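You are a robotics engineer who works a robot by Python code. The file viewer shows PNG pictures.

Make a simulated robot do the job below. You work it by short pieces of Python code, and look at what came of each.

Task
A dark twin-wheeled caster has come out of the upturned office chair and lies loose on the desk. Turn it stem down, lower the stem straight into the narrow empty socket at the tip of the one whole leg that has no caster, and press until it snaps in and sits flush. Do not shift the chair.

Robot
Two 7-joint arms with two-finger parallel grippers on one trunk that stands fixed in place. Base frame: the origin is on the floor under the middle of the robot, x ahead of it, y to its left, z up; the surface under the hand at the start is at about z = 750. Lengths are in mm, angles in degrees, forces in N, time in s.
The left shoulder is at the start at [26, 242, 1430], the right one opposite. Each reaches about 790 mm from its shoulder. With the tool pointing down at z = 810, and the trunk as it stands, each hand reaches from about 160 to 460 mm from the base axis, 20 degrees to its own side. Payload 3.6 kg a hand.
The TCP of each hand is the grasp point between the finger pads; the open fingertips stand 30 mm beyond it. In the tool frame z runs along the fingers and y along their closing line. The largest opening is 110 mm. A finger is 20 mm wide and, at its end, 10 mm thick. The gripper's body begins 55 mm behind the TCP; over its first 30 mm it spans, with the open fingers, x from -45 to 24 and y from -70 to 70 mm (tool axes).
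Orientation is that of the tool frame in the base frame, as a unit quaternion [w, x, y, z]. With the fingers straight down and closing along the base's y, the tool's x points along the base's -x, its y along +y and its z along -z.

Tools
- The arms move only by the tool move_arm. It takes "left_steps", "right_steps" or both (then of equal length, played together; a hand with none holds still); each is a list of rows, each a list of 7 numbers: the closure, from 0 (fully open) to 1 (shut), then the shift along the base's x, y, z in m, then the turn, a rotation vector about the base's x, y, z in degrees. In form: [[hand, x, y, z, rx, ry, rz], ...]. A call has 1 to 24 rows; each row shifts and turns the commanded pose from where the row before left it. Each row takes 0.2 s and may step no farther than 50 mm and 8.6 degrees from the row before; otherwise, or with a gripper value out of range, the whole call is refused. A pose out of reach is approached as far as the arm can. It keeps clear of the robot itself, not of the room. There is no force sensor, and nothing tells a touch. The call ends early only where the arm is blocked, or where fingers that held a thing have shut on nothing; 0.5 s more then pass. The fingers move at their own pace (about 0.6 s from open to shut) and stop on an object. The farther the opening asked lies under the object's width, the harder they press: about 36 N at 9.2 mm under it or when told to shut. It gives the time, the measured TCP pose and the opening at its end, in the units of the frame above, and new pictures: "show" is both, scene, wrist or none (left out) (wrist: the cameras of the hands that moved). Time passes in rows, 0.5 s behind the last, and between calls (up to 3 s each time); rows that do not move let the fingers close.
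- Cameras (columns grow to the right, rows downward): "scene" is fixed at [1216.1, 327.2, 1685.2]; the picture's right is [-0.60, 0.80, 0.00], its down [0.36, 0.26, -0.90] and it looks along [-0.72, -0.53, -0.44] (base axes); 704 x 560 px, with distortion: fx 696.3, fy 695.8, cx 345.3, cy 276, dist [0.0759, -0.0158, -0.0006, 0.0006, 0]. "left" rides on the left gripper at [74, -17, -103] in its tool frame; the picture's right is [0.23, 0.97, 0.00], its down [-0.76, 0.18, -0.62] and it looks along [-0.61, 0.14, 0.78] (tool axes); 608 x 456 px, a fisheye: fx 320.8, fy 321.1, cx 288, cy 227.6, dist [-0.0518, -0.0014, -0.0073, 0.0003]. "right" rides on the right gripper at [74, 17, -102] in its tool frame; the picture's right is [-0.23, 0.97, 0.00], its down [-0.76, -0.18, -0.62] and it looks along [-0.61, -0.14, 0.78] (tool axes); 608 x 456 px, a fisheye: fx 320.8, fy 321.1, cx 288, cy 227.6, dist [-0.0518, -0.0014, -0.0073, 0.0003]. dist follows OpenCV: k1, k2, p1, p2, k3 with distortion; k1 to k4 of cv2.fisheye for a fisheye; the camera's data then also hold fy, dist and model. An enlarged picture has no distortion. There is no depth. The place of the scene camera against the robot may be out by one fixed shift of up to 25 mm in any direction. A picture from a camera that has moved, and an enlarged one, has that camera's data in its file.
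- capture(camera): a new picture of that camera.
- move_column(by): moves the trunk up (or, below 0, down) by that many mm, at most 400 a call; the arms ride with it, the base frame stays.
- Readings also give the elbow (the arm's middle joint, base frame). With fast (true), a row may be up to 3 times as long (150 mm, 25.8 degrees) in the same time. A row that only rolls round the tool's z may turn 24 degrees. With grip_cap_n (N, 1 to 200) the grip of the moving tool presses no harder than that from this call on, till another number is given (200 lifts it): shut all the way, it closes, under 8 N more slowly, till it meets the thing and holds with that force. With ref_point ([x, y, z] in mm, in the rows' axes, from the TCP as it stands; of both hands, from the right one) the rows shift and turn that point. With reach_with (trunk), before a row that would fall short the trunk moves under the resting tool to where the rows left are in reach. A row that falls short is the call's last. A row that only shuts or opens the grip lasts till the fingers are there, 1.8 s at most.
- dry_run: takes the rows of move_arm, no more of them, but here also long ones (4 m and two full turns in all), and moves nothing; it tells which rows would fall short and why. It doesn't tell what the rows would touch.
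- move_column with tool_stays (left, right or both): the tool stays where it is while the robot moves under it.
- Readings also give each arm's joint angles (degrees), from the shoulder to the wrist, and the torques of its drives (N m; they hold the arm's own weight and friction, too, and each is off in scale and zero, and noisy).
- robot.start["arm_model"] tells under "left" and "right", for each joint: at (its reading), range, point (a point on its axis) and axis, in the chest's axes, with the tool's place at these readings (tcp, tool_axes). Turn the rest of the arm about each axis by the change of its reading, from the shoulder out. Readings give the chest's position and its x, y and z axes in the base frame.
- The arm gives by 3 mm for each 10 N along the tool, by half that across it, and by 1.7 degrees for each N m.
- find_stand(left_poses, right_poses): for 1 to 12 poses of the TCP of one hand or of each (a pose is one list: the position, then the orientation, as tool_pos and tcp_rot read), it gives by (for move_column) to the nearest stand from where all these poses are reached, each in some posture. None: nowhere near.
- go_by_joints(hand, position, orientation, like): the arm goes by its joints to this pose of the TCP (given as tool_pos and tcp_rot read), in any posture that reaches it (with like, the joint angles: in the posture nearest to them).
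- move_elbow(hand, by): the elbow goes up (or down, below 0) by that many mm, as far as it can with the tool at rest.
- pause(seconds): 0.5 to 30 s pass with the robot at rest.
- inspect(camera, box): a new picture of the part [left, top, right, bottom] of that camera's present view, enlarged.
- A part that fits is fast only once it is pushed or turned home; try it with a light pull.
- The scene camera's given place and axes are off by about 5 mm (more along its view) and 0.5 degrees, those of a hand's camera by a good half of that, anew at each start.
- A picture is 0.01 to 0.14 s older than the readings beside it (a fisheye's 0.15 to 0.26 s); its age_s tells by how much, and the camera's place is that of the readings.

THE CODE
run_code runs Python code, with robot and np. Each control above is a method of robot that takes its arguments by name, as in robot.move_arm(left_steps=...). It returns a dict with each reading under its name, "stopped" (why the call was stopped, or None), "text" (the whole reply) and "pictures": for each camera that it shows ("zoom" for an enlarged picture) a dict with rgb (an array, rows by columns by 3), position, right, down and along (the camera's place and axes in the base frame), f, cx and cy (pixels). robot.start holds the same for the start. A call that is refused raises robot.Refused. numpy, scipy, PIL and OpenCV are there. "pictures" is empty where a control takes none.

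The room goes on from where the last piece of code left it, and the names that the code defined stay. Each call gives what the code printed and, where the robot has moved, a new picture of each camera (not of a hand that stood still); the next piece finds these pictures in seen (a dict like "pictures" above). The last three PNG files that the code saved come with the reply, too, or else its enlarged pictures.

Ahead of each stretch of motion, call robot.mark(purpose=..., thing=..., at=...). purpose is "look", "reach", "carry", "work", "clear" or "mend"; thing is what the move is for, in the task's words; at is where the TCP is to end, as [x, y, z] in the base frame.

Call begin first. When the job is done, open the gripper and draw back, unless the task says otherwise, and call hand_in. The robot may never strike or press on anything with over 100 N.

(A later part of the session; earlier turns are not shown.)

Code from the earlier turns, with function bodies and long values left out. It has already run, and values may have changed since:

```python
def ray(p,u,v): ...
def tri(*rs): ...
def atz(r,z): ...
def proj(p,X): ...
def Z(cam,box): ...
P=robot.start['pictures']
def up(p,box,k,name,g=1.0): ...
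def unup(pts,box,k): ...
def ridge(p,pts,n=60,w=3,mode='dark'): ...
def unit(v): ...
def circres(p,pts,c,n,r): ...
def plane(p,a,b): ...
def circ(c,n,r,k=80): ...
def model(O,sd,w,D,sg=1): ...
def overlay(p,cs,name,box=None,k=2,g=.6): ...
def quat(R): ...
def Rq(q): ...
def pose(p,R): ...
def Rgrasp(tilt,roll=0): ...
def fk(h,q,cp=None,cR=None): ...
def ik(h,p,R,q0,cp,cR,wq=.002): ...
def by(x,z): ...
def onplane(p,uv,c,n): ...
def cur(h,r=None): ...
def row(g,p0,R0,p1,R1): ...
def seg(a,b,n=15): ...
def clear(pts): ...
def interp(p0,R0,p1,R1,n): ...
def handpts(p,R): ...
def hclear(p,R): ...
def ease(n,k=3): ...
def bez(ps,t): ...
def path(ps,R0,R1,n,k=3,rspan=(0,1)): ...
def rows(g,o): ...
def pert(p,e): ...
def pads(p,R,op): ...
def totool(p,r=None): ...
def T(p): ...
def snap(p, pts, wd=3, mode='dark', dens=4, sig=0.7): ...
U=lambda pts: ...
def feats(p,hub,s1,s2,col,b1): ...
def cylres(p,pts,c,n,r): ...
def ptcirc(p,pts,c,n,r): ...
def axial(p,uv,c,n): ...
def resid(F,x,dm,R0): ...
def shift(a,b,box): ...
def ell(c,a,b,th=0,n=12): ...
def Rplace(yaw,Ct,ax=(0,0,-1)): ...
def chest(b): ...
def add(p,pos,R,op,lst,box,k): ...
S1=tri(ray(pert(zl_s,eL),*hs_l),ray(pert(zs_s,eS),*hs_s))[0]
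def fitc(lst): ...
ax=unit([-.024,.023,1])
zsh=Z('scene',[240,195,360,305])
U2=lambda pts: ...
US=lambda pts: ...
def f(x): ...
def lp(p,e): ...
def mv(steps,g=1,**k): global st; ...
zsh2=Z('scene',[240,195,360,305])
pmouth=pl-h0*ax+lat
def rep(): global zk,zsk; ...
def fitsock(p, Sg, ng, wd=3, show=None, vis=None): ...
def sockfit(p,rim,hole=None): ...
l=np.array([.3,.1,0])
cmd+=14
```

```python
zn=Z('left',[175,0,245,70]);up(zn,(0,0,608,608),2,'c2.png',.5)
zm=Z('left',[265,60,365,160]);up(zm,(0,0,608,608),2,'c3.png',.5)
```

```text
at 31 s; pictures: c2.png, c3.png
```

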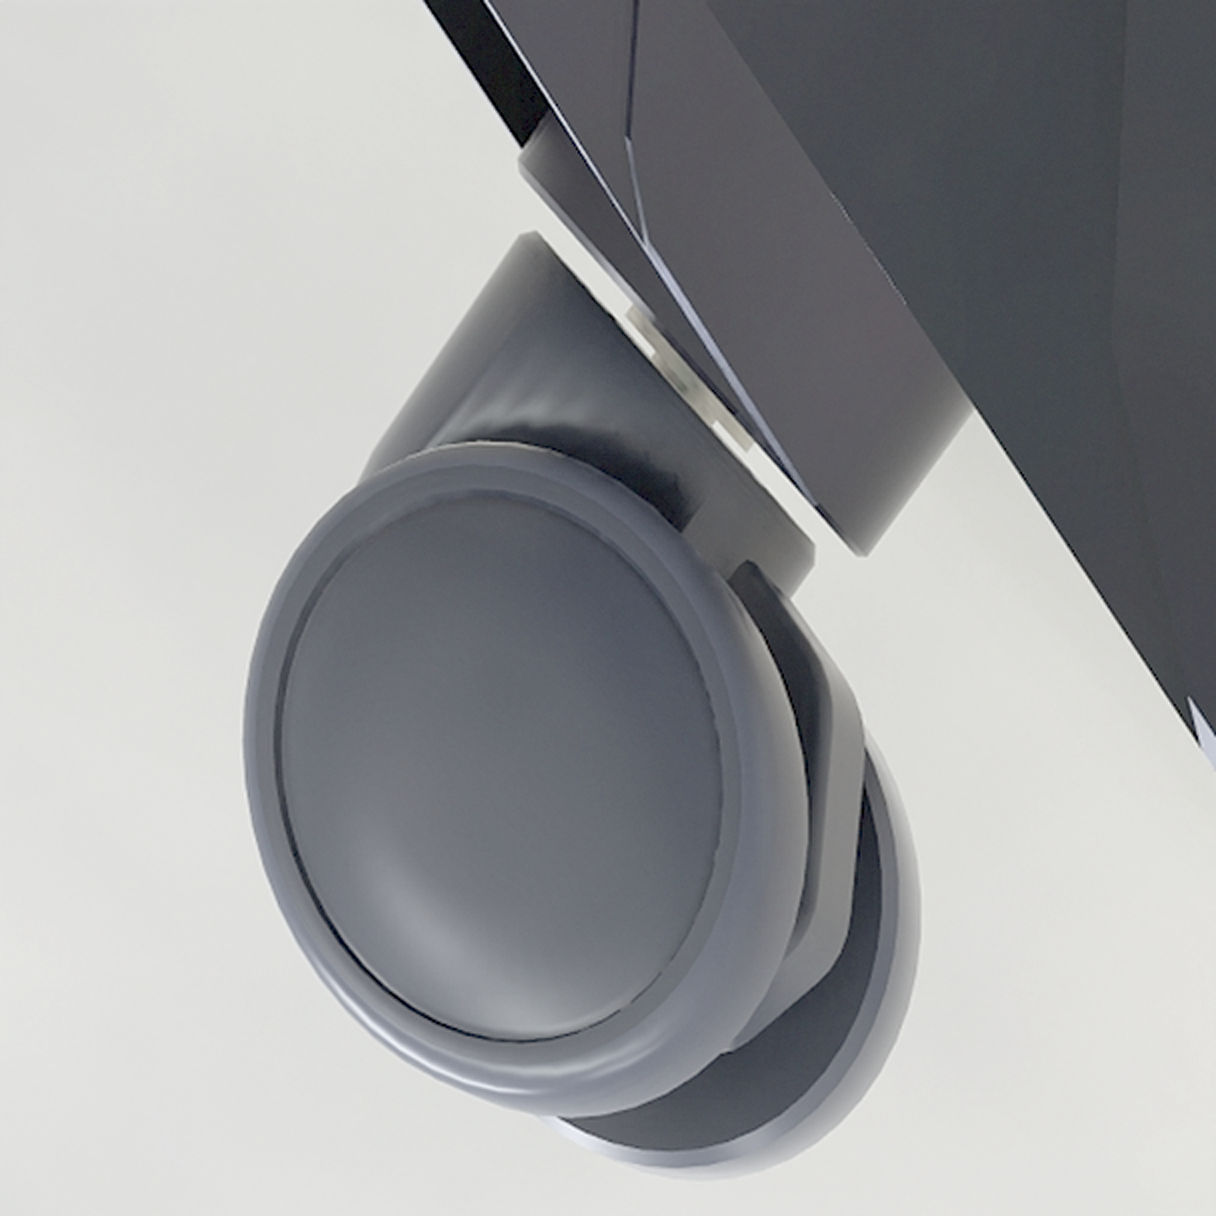

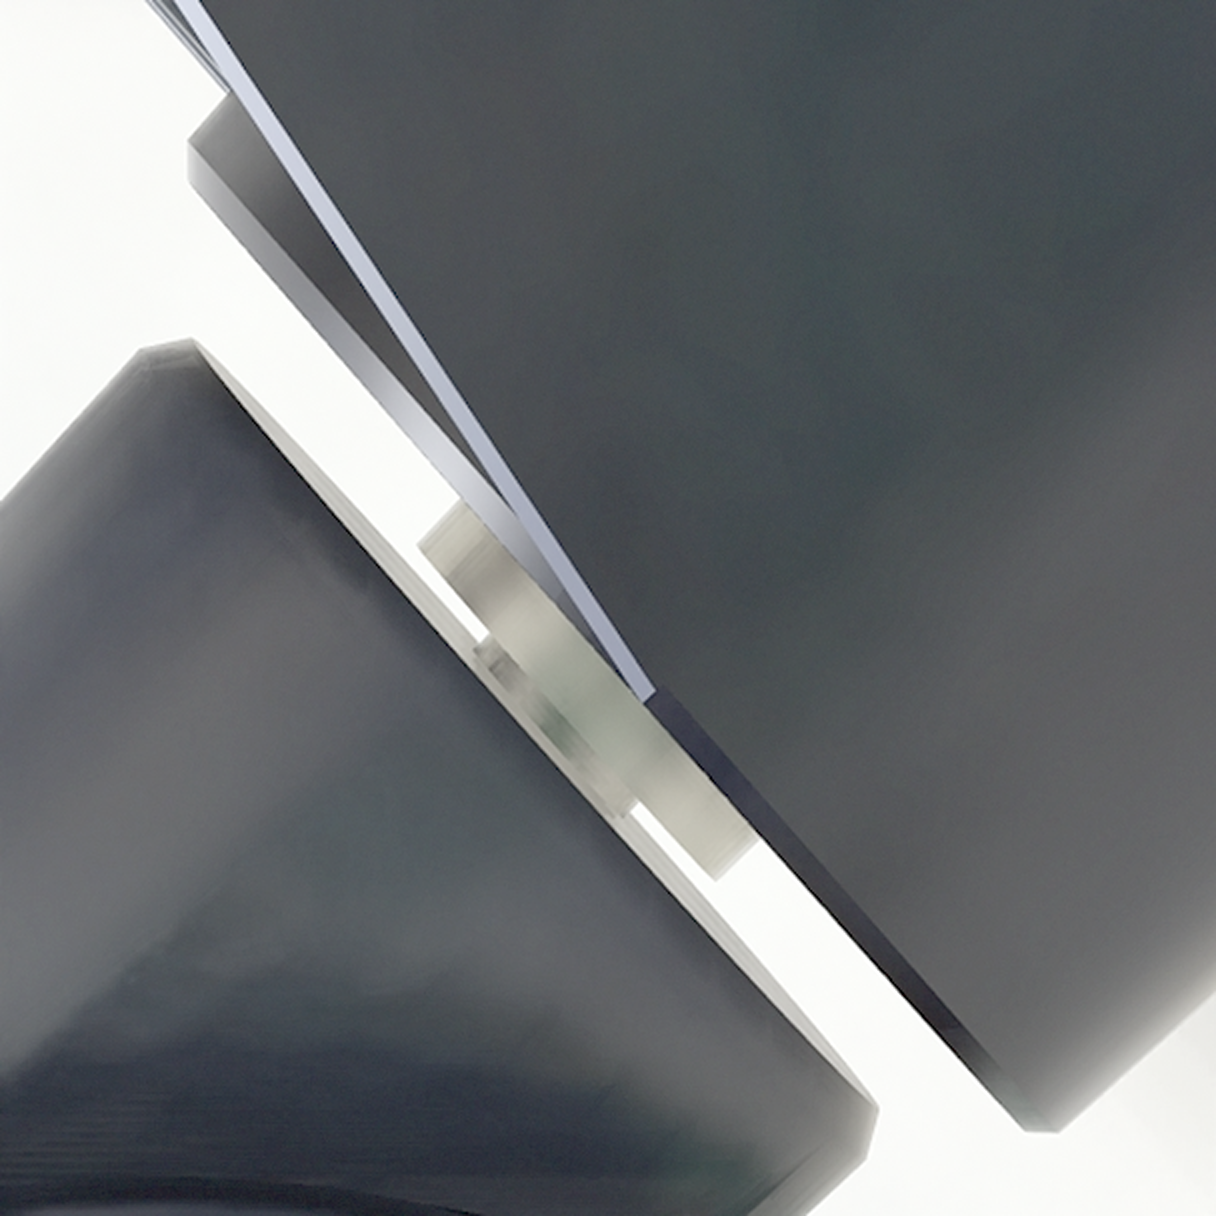

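```python
def gap(p,b,r):
    b=[ray(p,*q)[1] for q in U2(b)];r=[ray(p,*q)[1] for q in U2(r)]
    dist=17.6/np.sin(np.arccos(b[0]@b[1])/2);n=unit(np.cross(*r));return dist,[abs(v@n)*dist for v in b]
print('fitted',gap(zn,[(535,231),(815,548)],[(521,168),(858,555)]))
print('mine',gap(zm,[(193,339),(878,1107)],[(190,180),(1026,1130)]))
```

```text
fitted (np.float64(408.2105831128347), [np.float64(2.9715907238377066), np.float64(2.8688738984319526)])
mine (np.float64(118.70369981964036), [np.float64(3.304334927966378), np.float64(3.2862078880148253)])
at 31 s; pictures: none, as the robot has not moved
```

```python
robot.mark(purpose='work',thing='press the caster into the socket',at=(pmouth-21*ax).tolist())
l=np.array([.3,-.4,0])
mv([-2*ax+l,-2.5*ax+l,-1.5*ax]);cmd+=6;print('cmd depth',cmd)
rep();zm2=Z('left',[265,60,365,160]);up(zm2,(0,0,608,608),2,'c1.png',.5)
```

```text
None [520.7, -248.2, 1277.4] [0.527, 0.063, 0.739, -0.414] 66.6 [3.76, -3.38, -2.27, 3.81, 1.85, -0.7, -0.01] [62.5, 0.2, 1159.0]
cmd depth 33.4485169589202
depth 22.47337664206927 lat [ 0.097  2.698 -0.06 ] rot [-0.947 -0.093 -0.005]
leg shift px (np.float64(6.777680963277817), np.float64(3.1506082117557526), np.float32(0.91067195)) hub (np.float64(1.56857568025589), np.float64(0.9859281433746219), np.float32(0.97229576))
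force on caster est [ -4.922  -0.253 -24.09 ]
at 32 s; pictures: scene, c1.png
```

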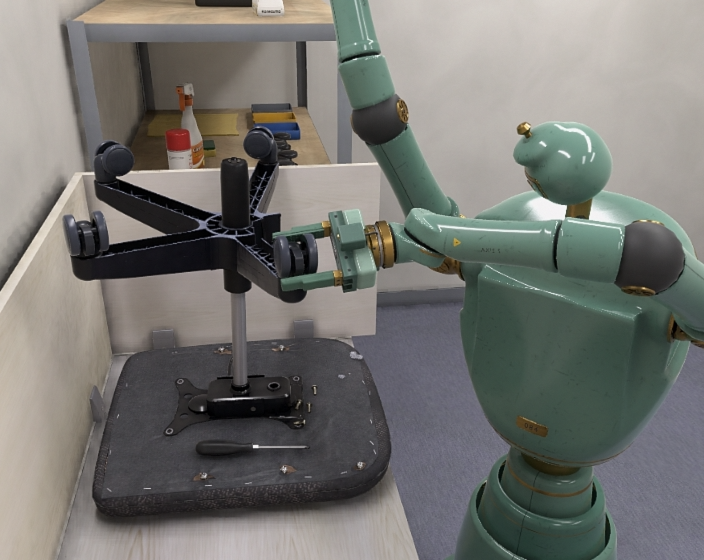

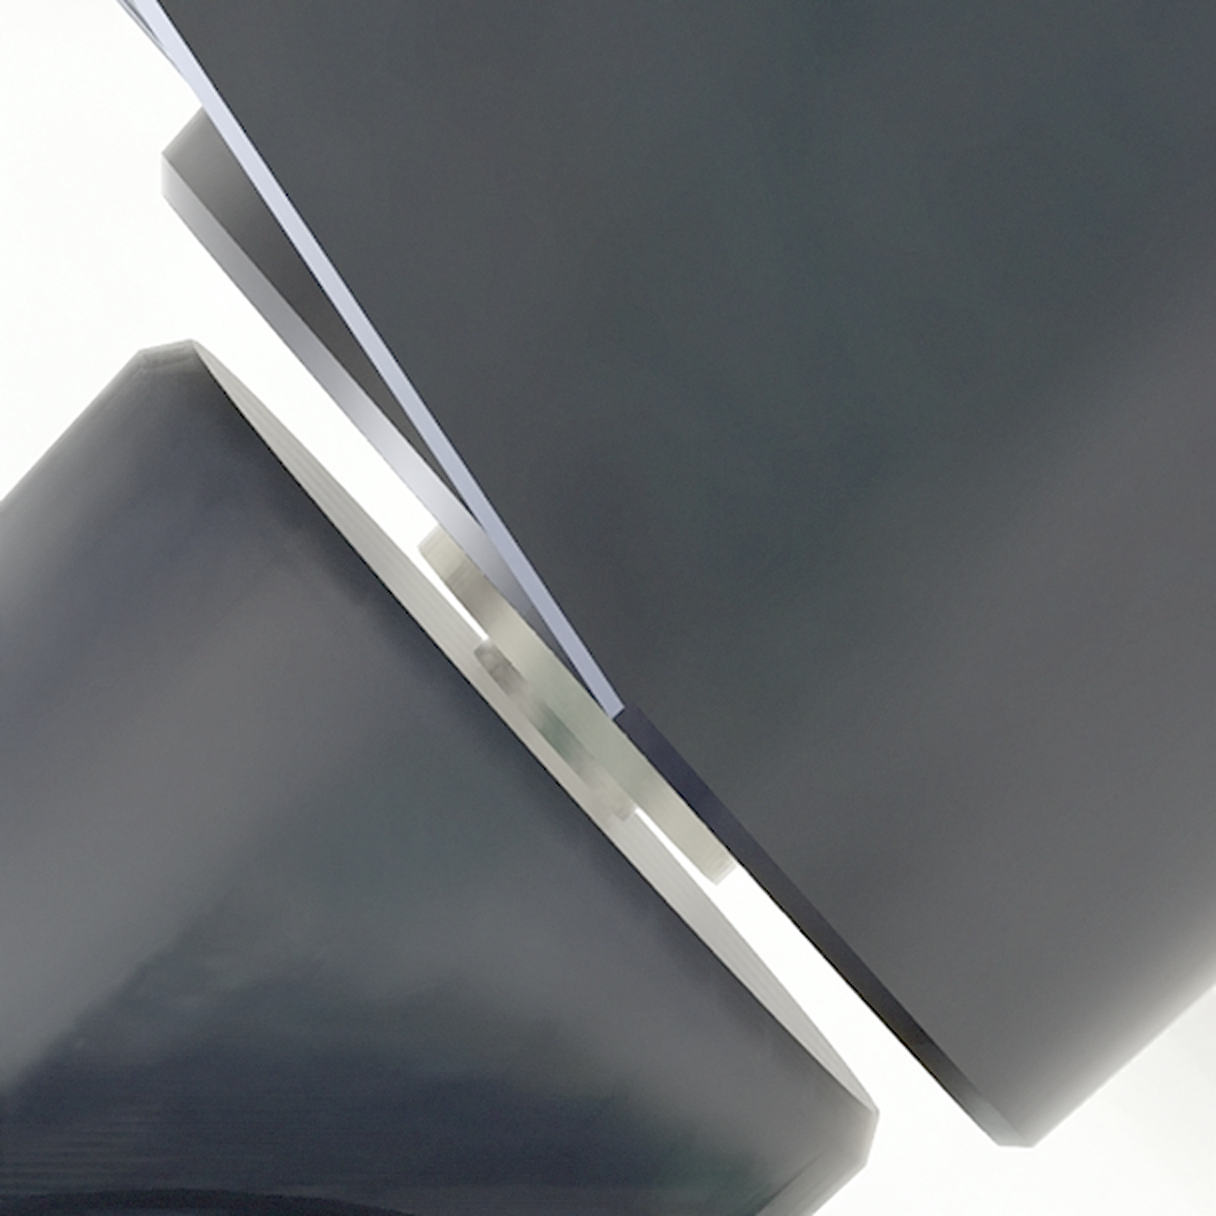

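```python
print('pressed',gap(zm2,[(193,340),(878,1110)],[(163,193),(1000,1144)]))
robot.mark(purpose='work',thing='light pull on the caster to check it holds',at=(pmouth-20*ax).tolist())
mv([3*ax-l*.5,4.5*ax-l*.5,4*ax-l*.5,2.5*ax,1.7*ax]);cmd-=15.7;print('cmd depth',cmd)
rep();zm3=Z('left',[265,60,365,160]);up(zm3,(0,0,608,608),2,'c1.png',.5)
```

```text
pressed (np.float64(118.51761878417746), [np.float64(2.4015097341811957), np.float64(2.371780532949522)])
None [520.2, -252.7, 1282.0] [0.525, 0.068, 0.742, -0.411] 66.6 [17.79, 7.65, 7.24, -7.44, -1.79, -0.67, 0.13] [64.1, 0.3, 1157.0]
cmd depth 17.748516958920202
depth 18.200896195917693 lat [-0.514 -1.123  0.013] rot [-0.234  0.001 -0.32 ]
leg shift px (np.float64(0.7863100916147232), np.float64(-3.84241946041584), np.float32(0.9293688)) hub (np.float64(-0.01764766313135624), np.float64(-2.6867479383945465), np.float32(0.96918726))
force on caster est [ 0.391 -1.865  8.454]
at 33 s; pictures: scene, left, c1.png
```

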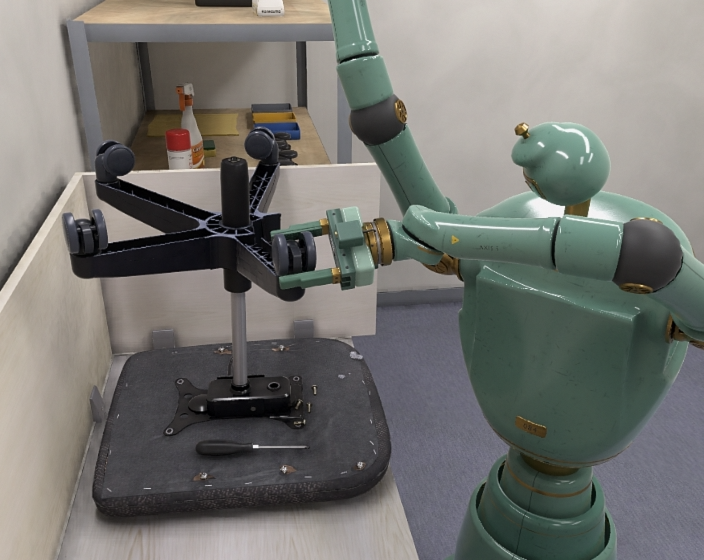

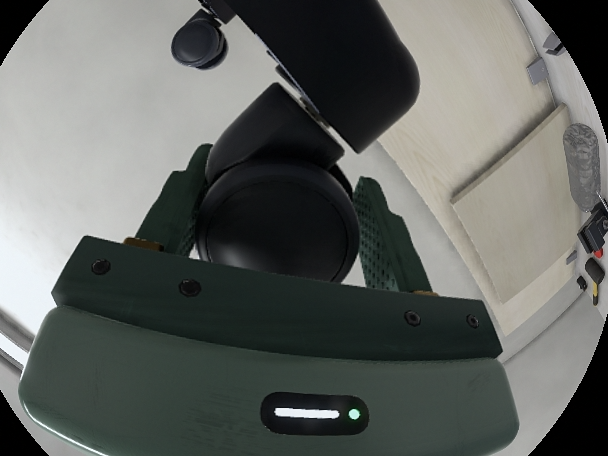

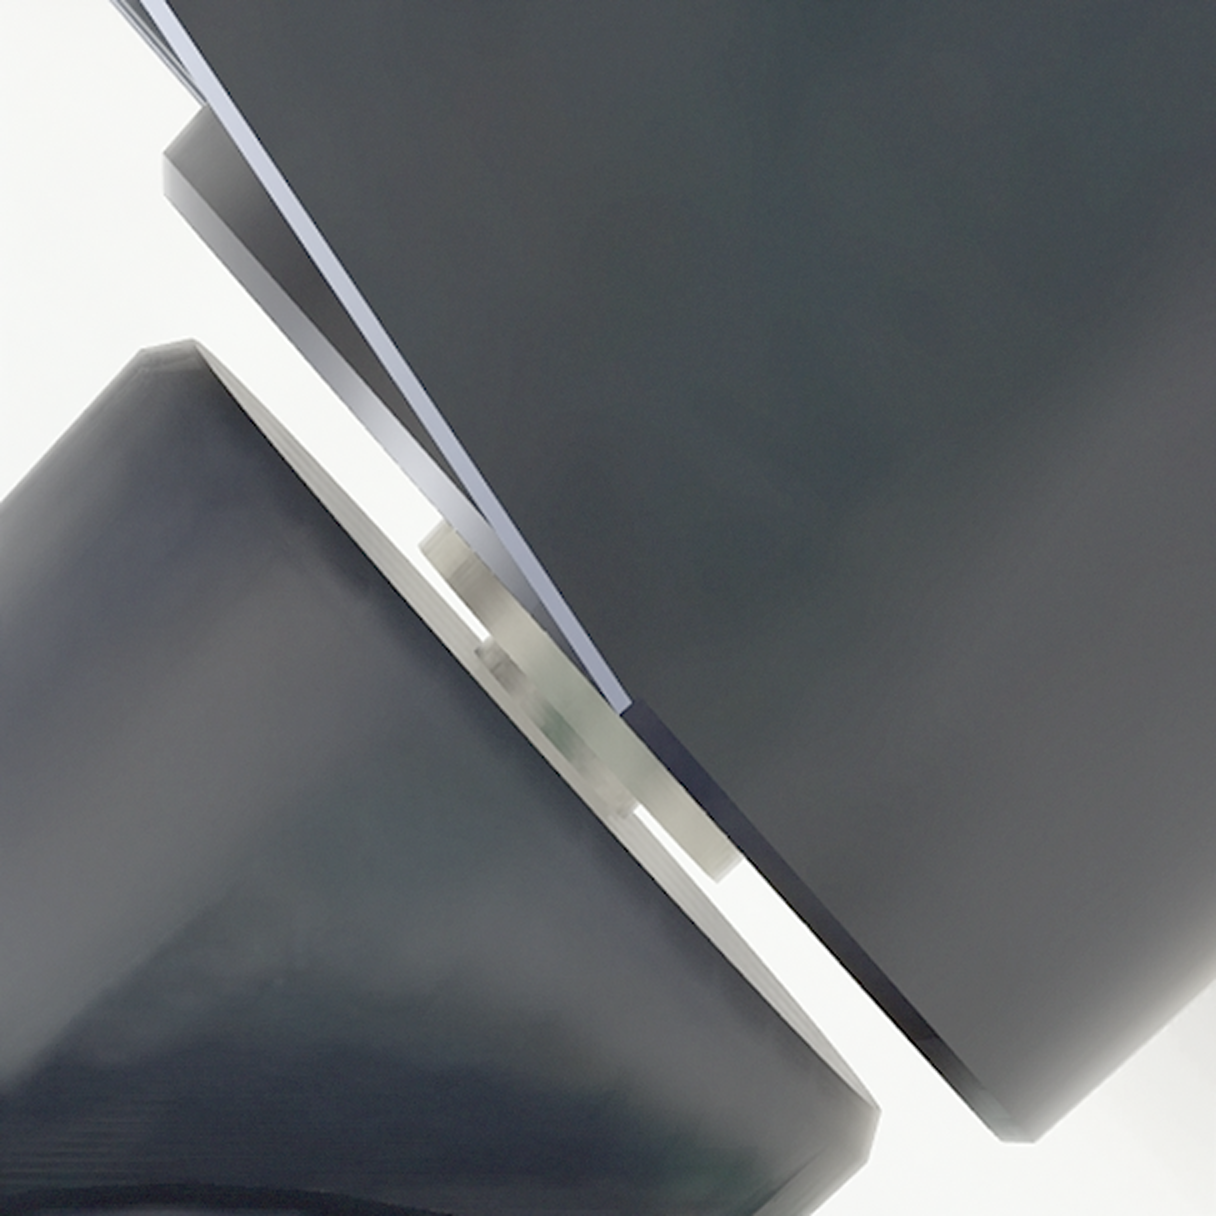

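```python
print('pulled',gap(zm3,[(195,339),(880,1108)],[(164,194),(1003,1141)]))
p,R=cur('left');p1=p-2.6*ax;pe=p1-105*R[:,2]+np.array([12,25,8])
o=path([p1,p1-70*R[:,2],pe],R,R,8);rr=rows(0,o)
first=[[1]+list(-2.6*ax/1000)+[0,0,0],[0,0,0,0,0,0,0]]
d=robot.dry_run(left_steps=first+rr)['text'];print(d)
if 'every row' in d:
    robot.mark(purpose='clear',thing='fitted caster',at=pe.tolist())
    st=robot.move_arm(left_steps=first+rr);print(st['text'])
    zf=Z('scene',[240,195,360,305]);print('leg',shift(zsh,zf,(130,400,215,470)),'hub',shift(zsh,zf,(10,150,130,260)))
    up(zf,(0,0,704,563),1.5,'c1.png',.55)
    c=robot.capture(camera='left')['pictures']['left'];u,v=proj(c,S1+20*ax)[0]
    zf2=Z('left',[u-75,max(v-75,0),u+75,v+75]);up(zf2,(0,0,608,608),2,'c2.png',.5)
    c=robot.capture(camera='scene')['pictures']['scene'];print('seat',shift(P['scene'],c,(150,370,330,490)))
```

```text
pulled (np.float64(118.61887093950222), [np.float64(2.348950968682802), np.float64(2.4084568925712473)])
rows 8 max mm 19.825952728289796 max deg 0.0
every row is in reach
clock: 35.7
left_tool_pos: [456.1, -155.3, 1300.9]
left_tcp_rot: [0.528, 0.069, 0.741, -0.409]
left_opening: 109.7
left_joint angles: [145.0, 8.3, -98.6, 109.7, -156.7, 57.4, -60.0]
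left_joint torques: [11.0, 2.58, 4.42, -4.49, -0.86, -0.41, 0.3]
left_elbow: [307.9, 260.6, 1371.9]
right_tool_pos: [230.6, -595.1, 1683.1]
right_tcp_rot: [-0.023, -0.023, 0.719, -0.694]
right_opening: 110.3
right_joint angles: [154.8, 9.9, 20.3, 42.9, 57.1, 84.1, 54.3]
right_joint torques: [6.06, -3.58, -1.58, -0.26, 0.1, -0.88, -0.06]
right_elbow: [235.7, -308.0, 1418.8]
left joints allow a turn about the tool's z of: [150.0, -260.0]
trunk travel left (down, up): [-271.0, 492.0]
chest position: [63.4, 0.3, 1156.9]
chest axes: [[0.9844, 0.0, -0.176], [0.0, 1.0, 0.0002], [0.176, -0.0002, 0.9844]]
leg (np.float64(-2.1611965000629425), np.float64(0.11776233464479446), np.float32(0.9474556)) hub (np.float64(-0.40676349401474), np.float64(0.16023759543895721), np.float32(0.98314756))
seat (np.float64(0.00036604428896680474), np.float64(-0.0030586598441004753), np.float32(0.99638045))
at 36 s; pictures: scene, left, c1.png, c2.png
```

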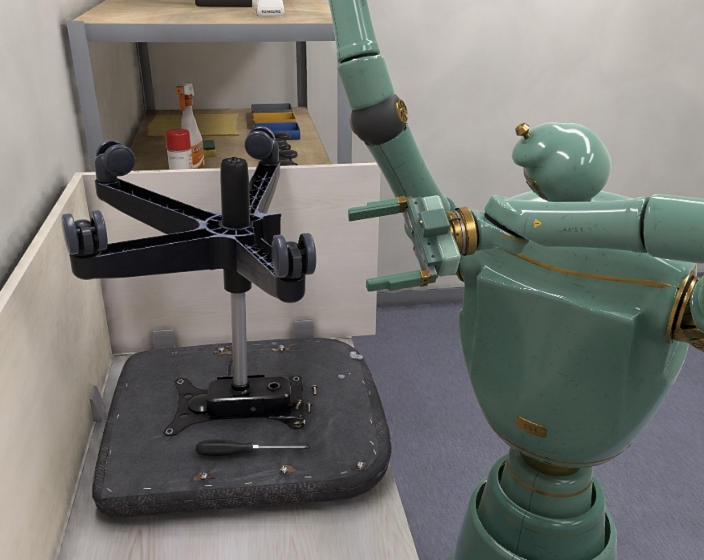

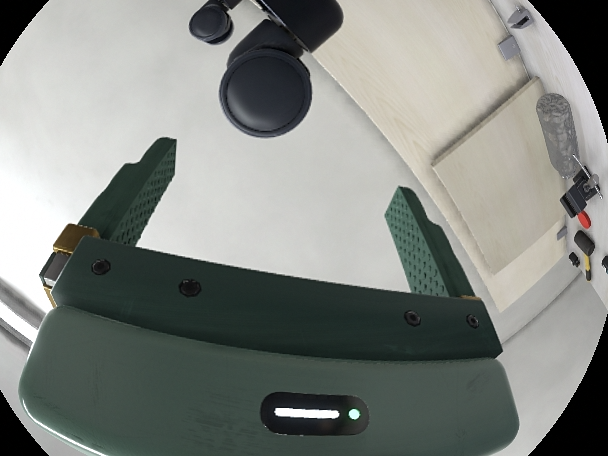

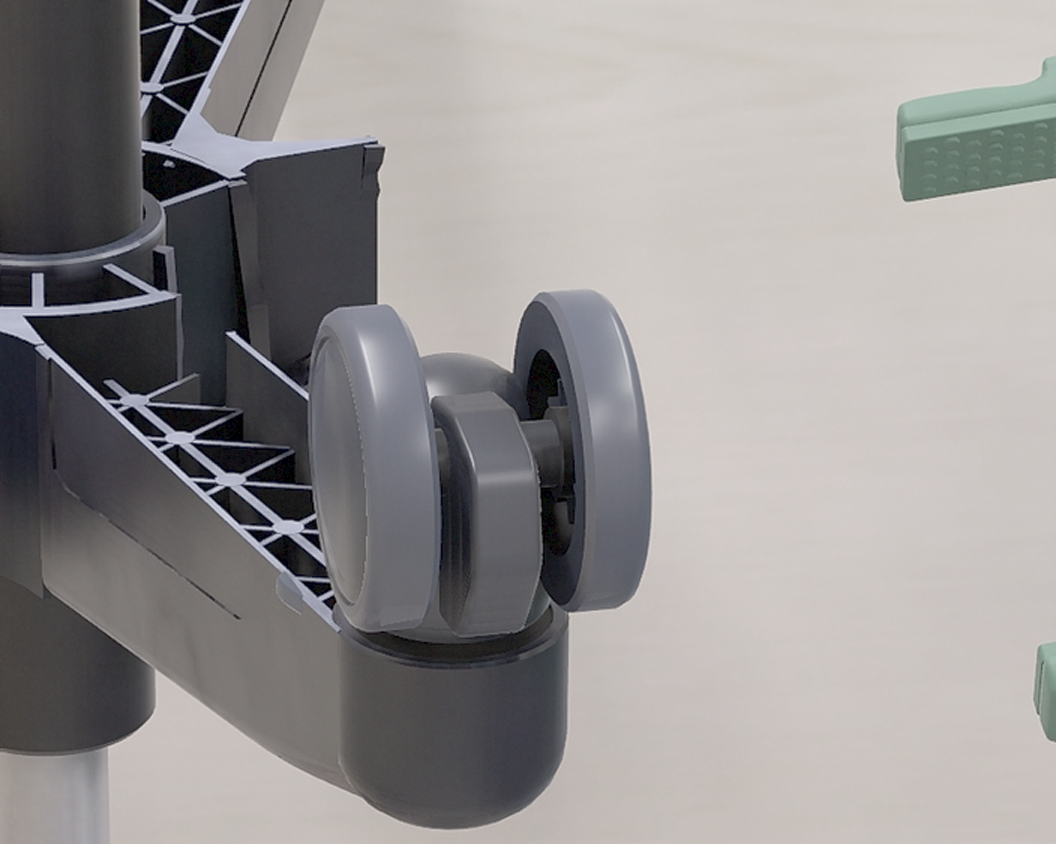

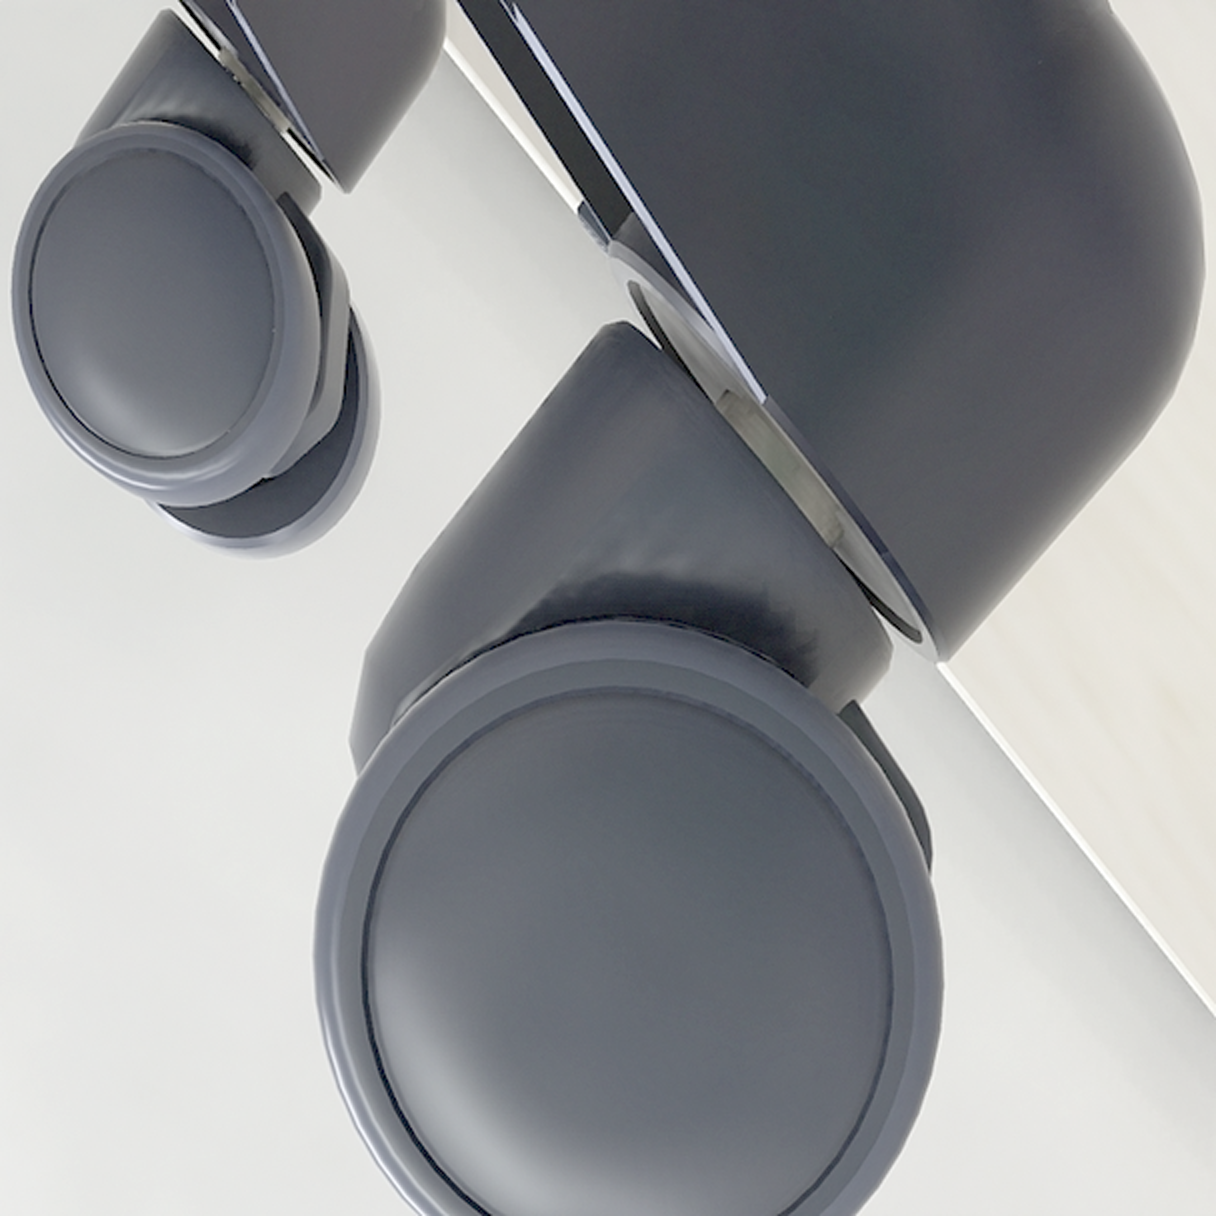

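Request:
hand_in()

```text
Handed in.
```

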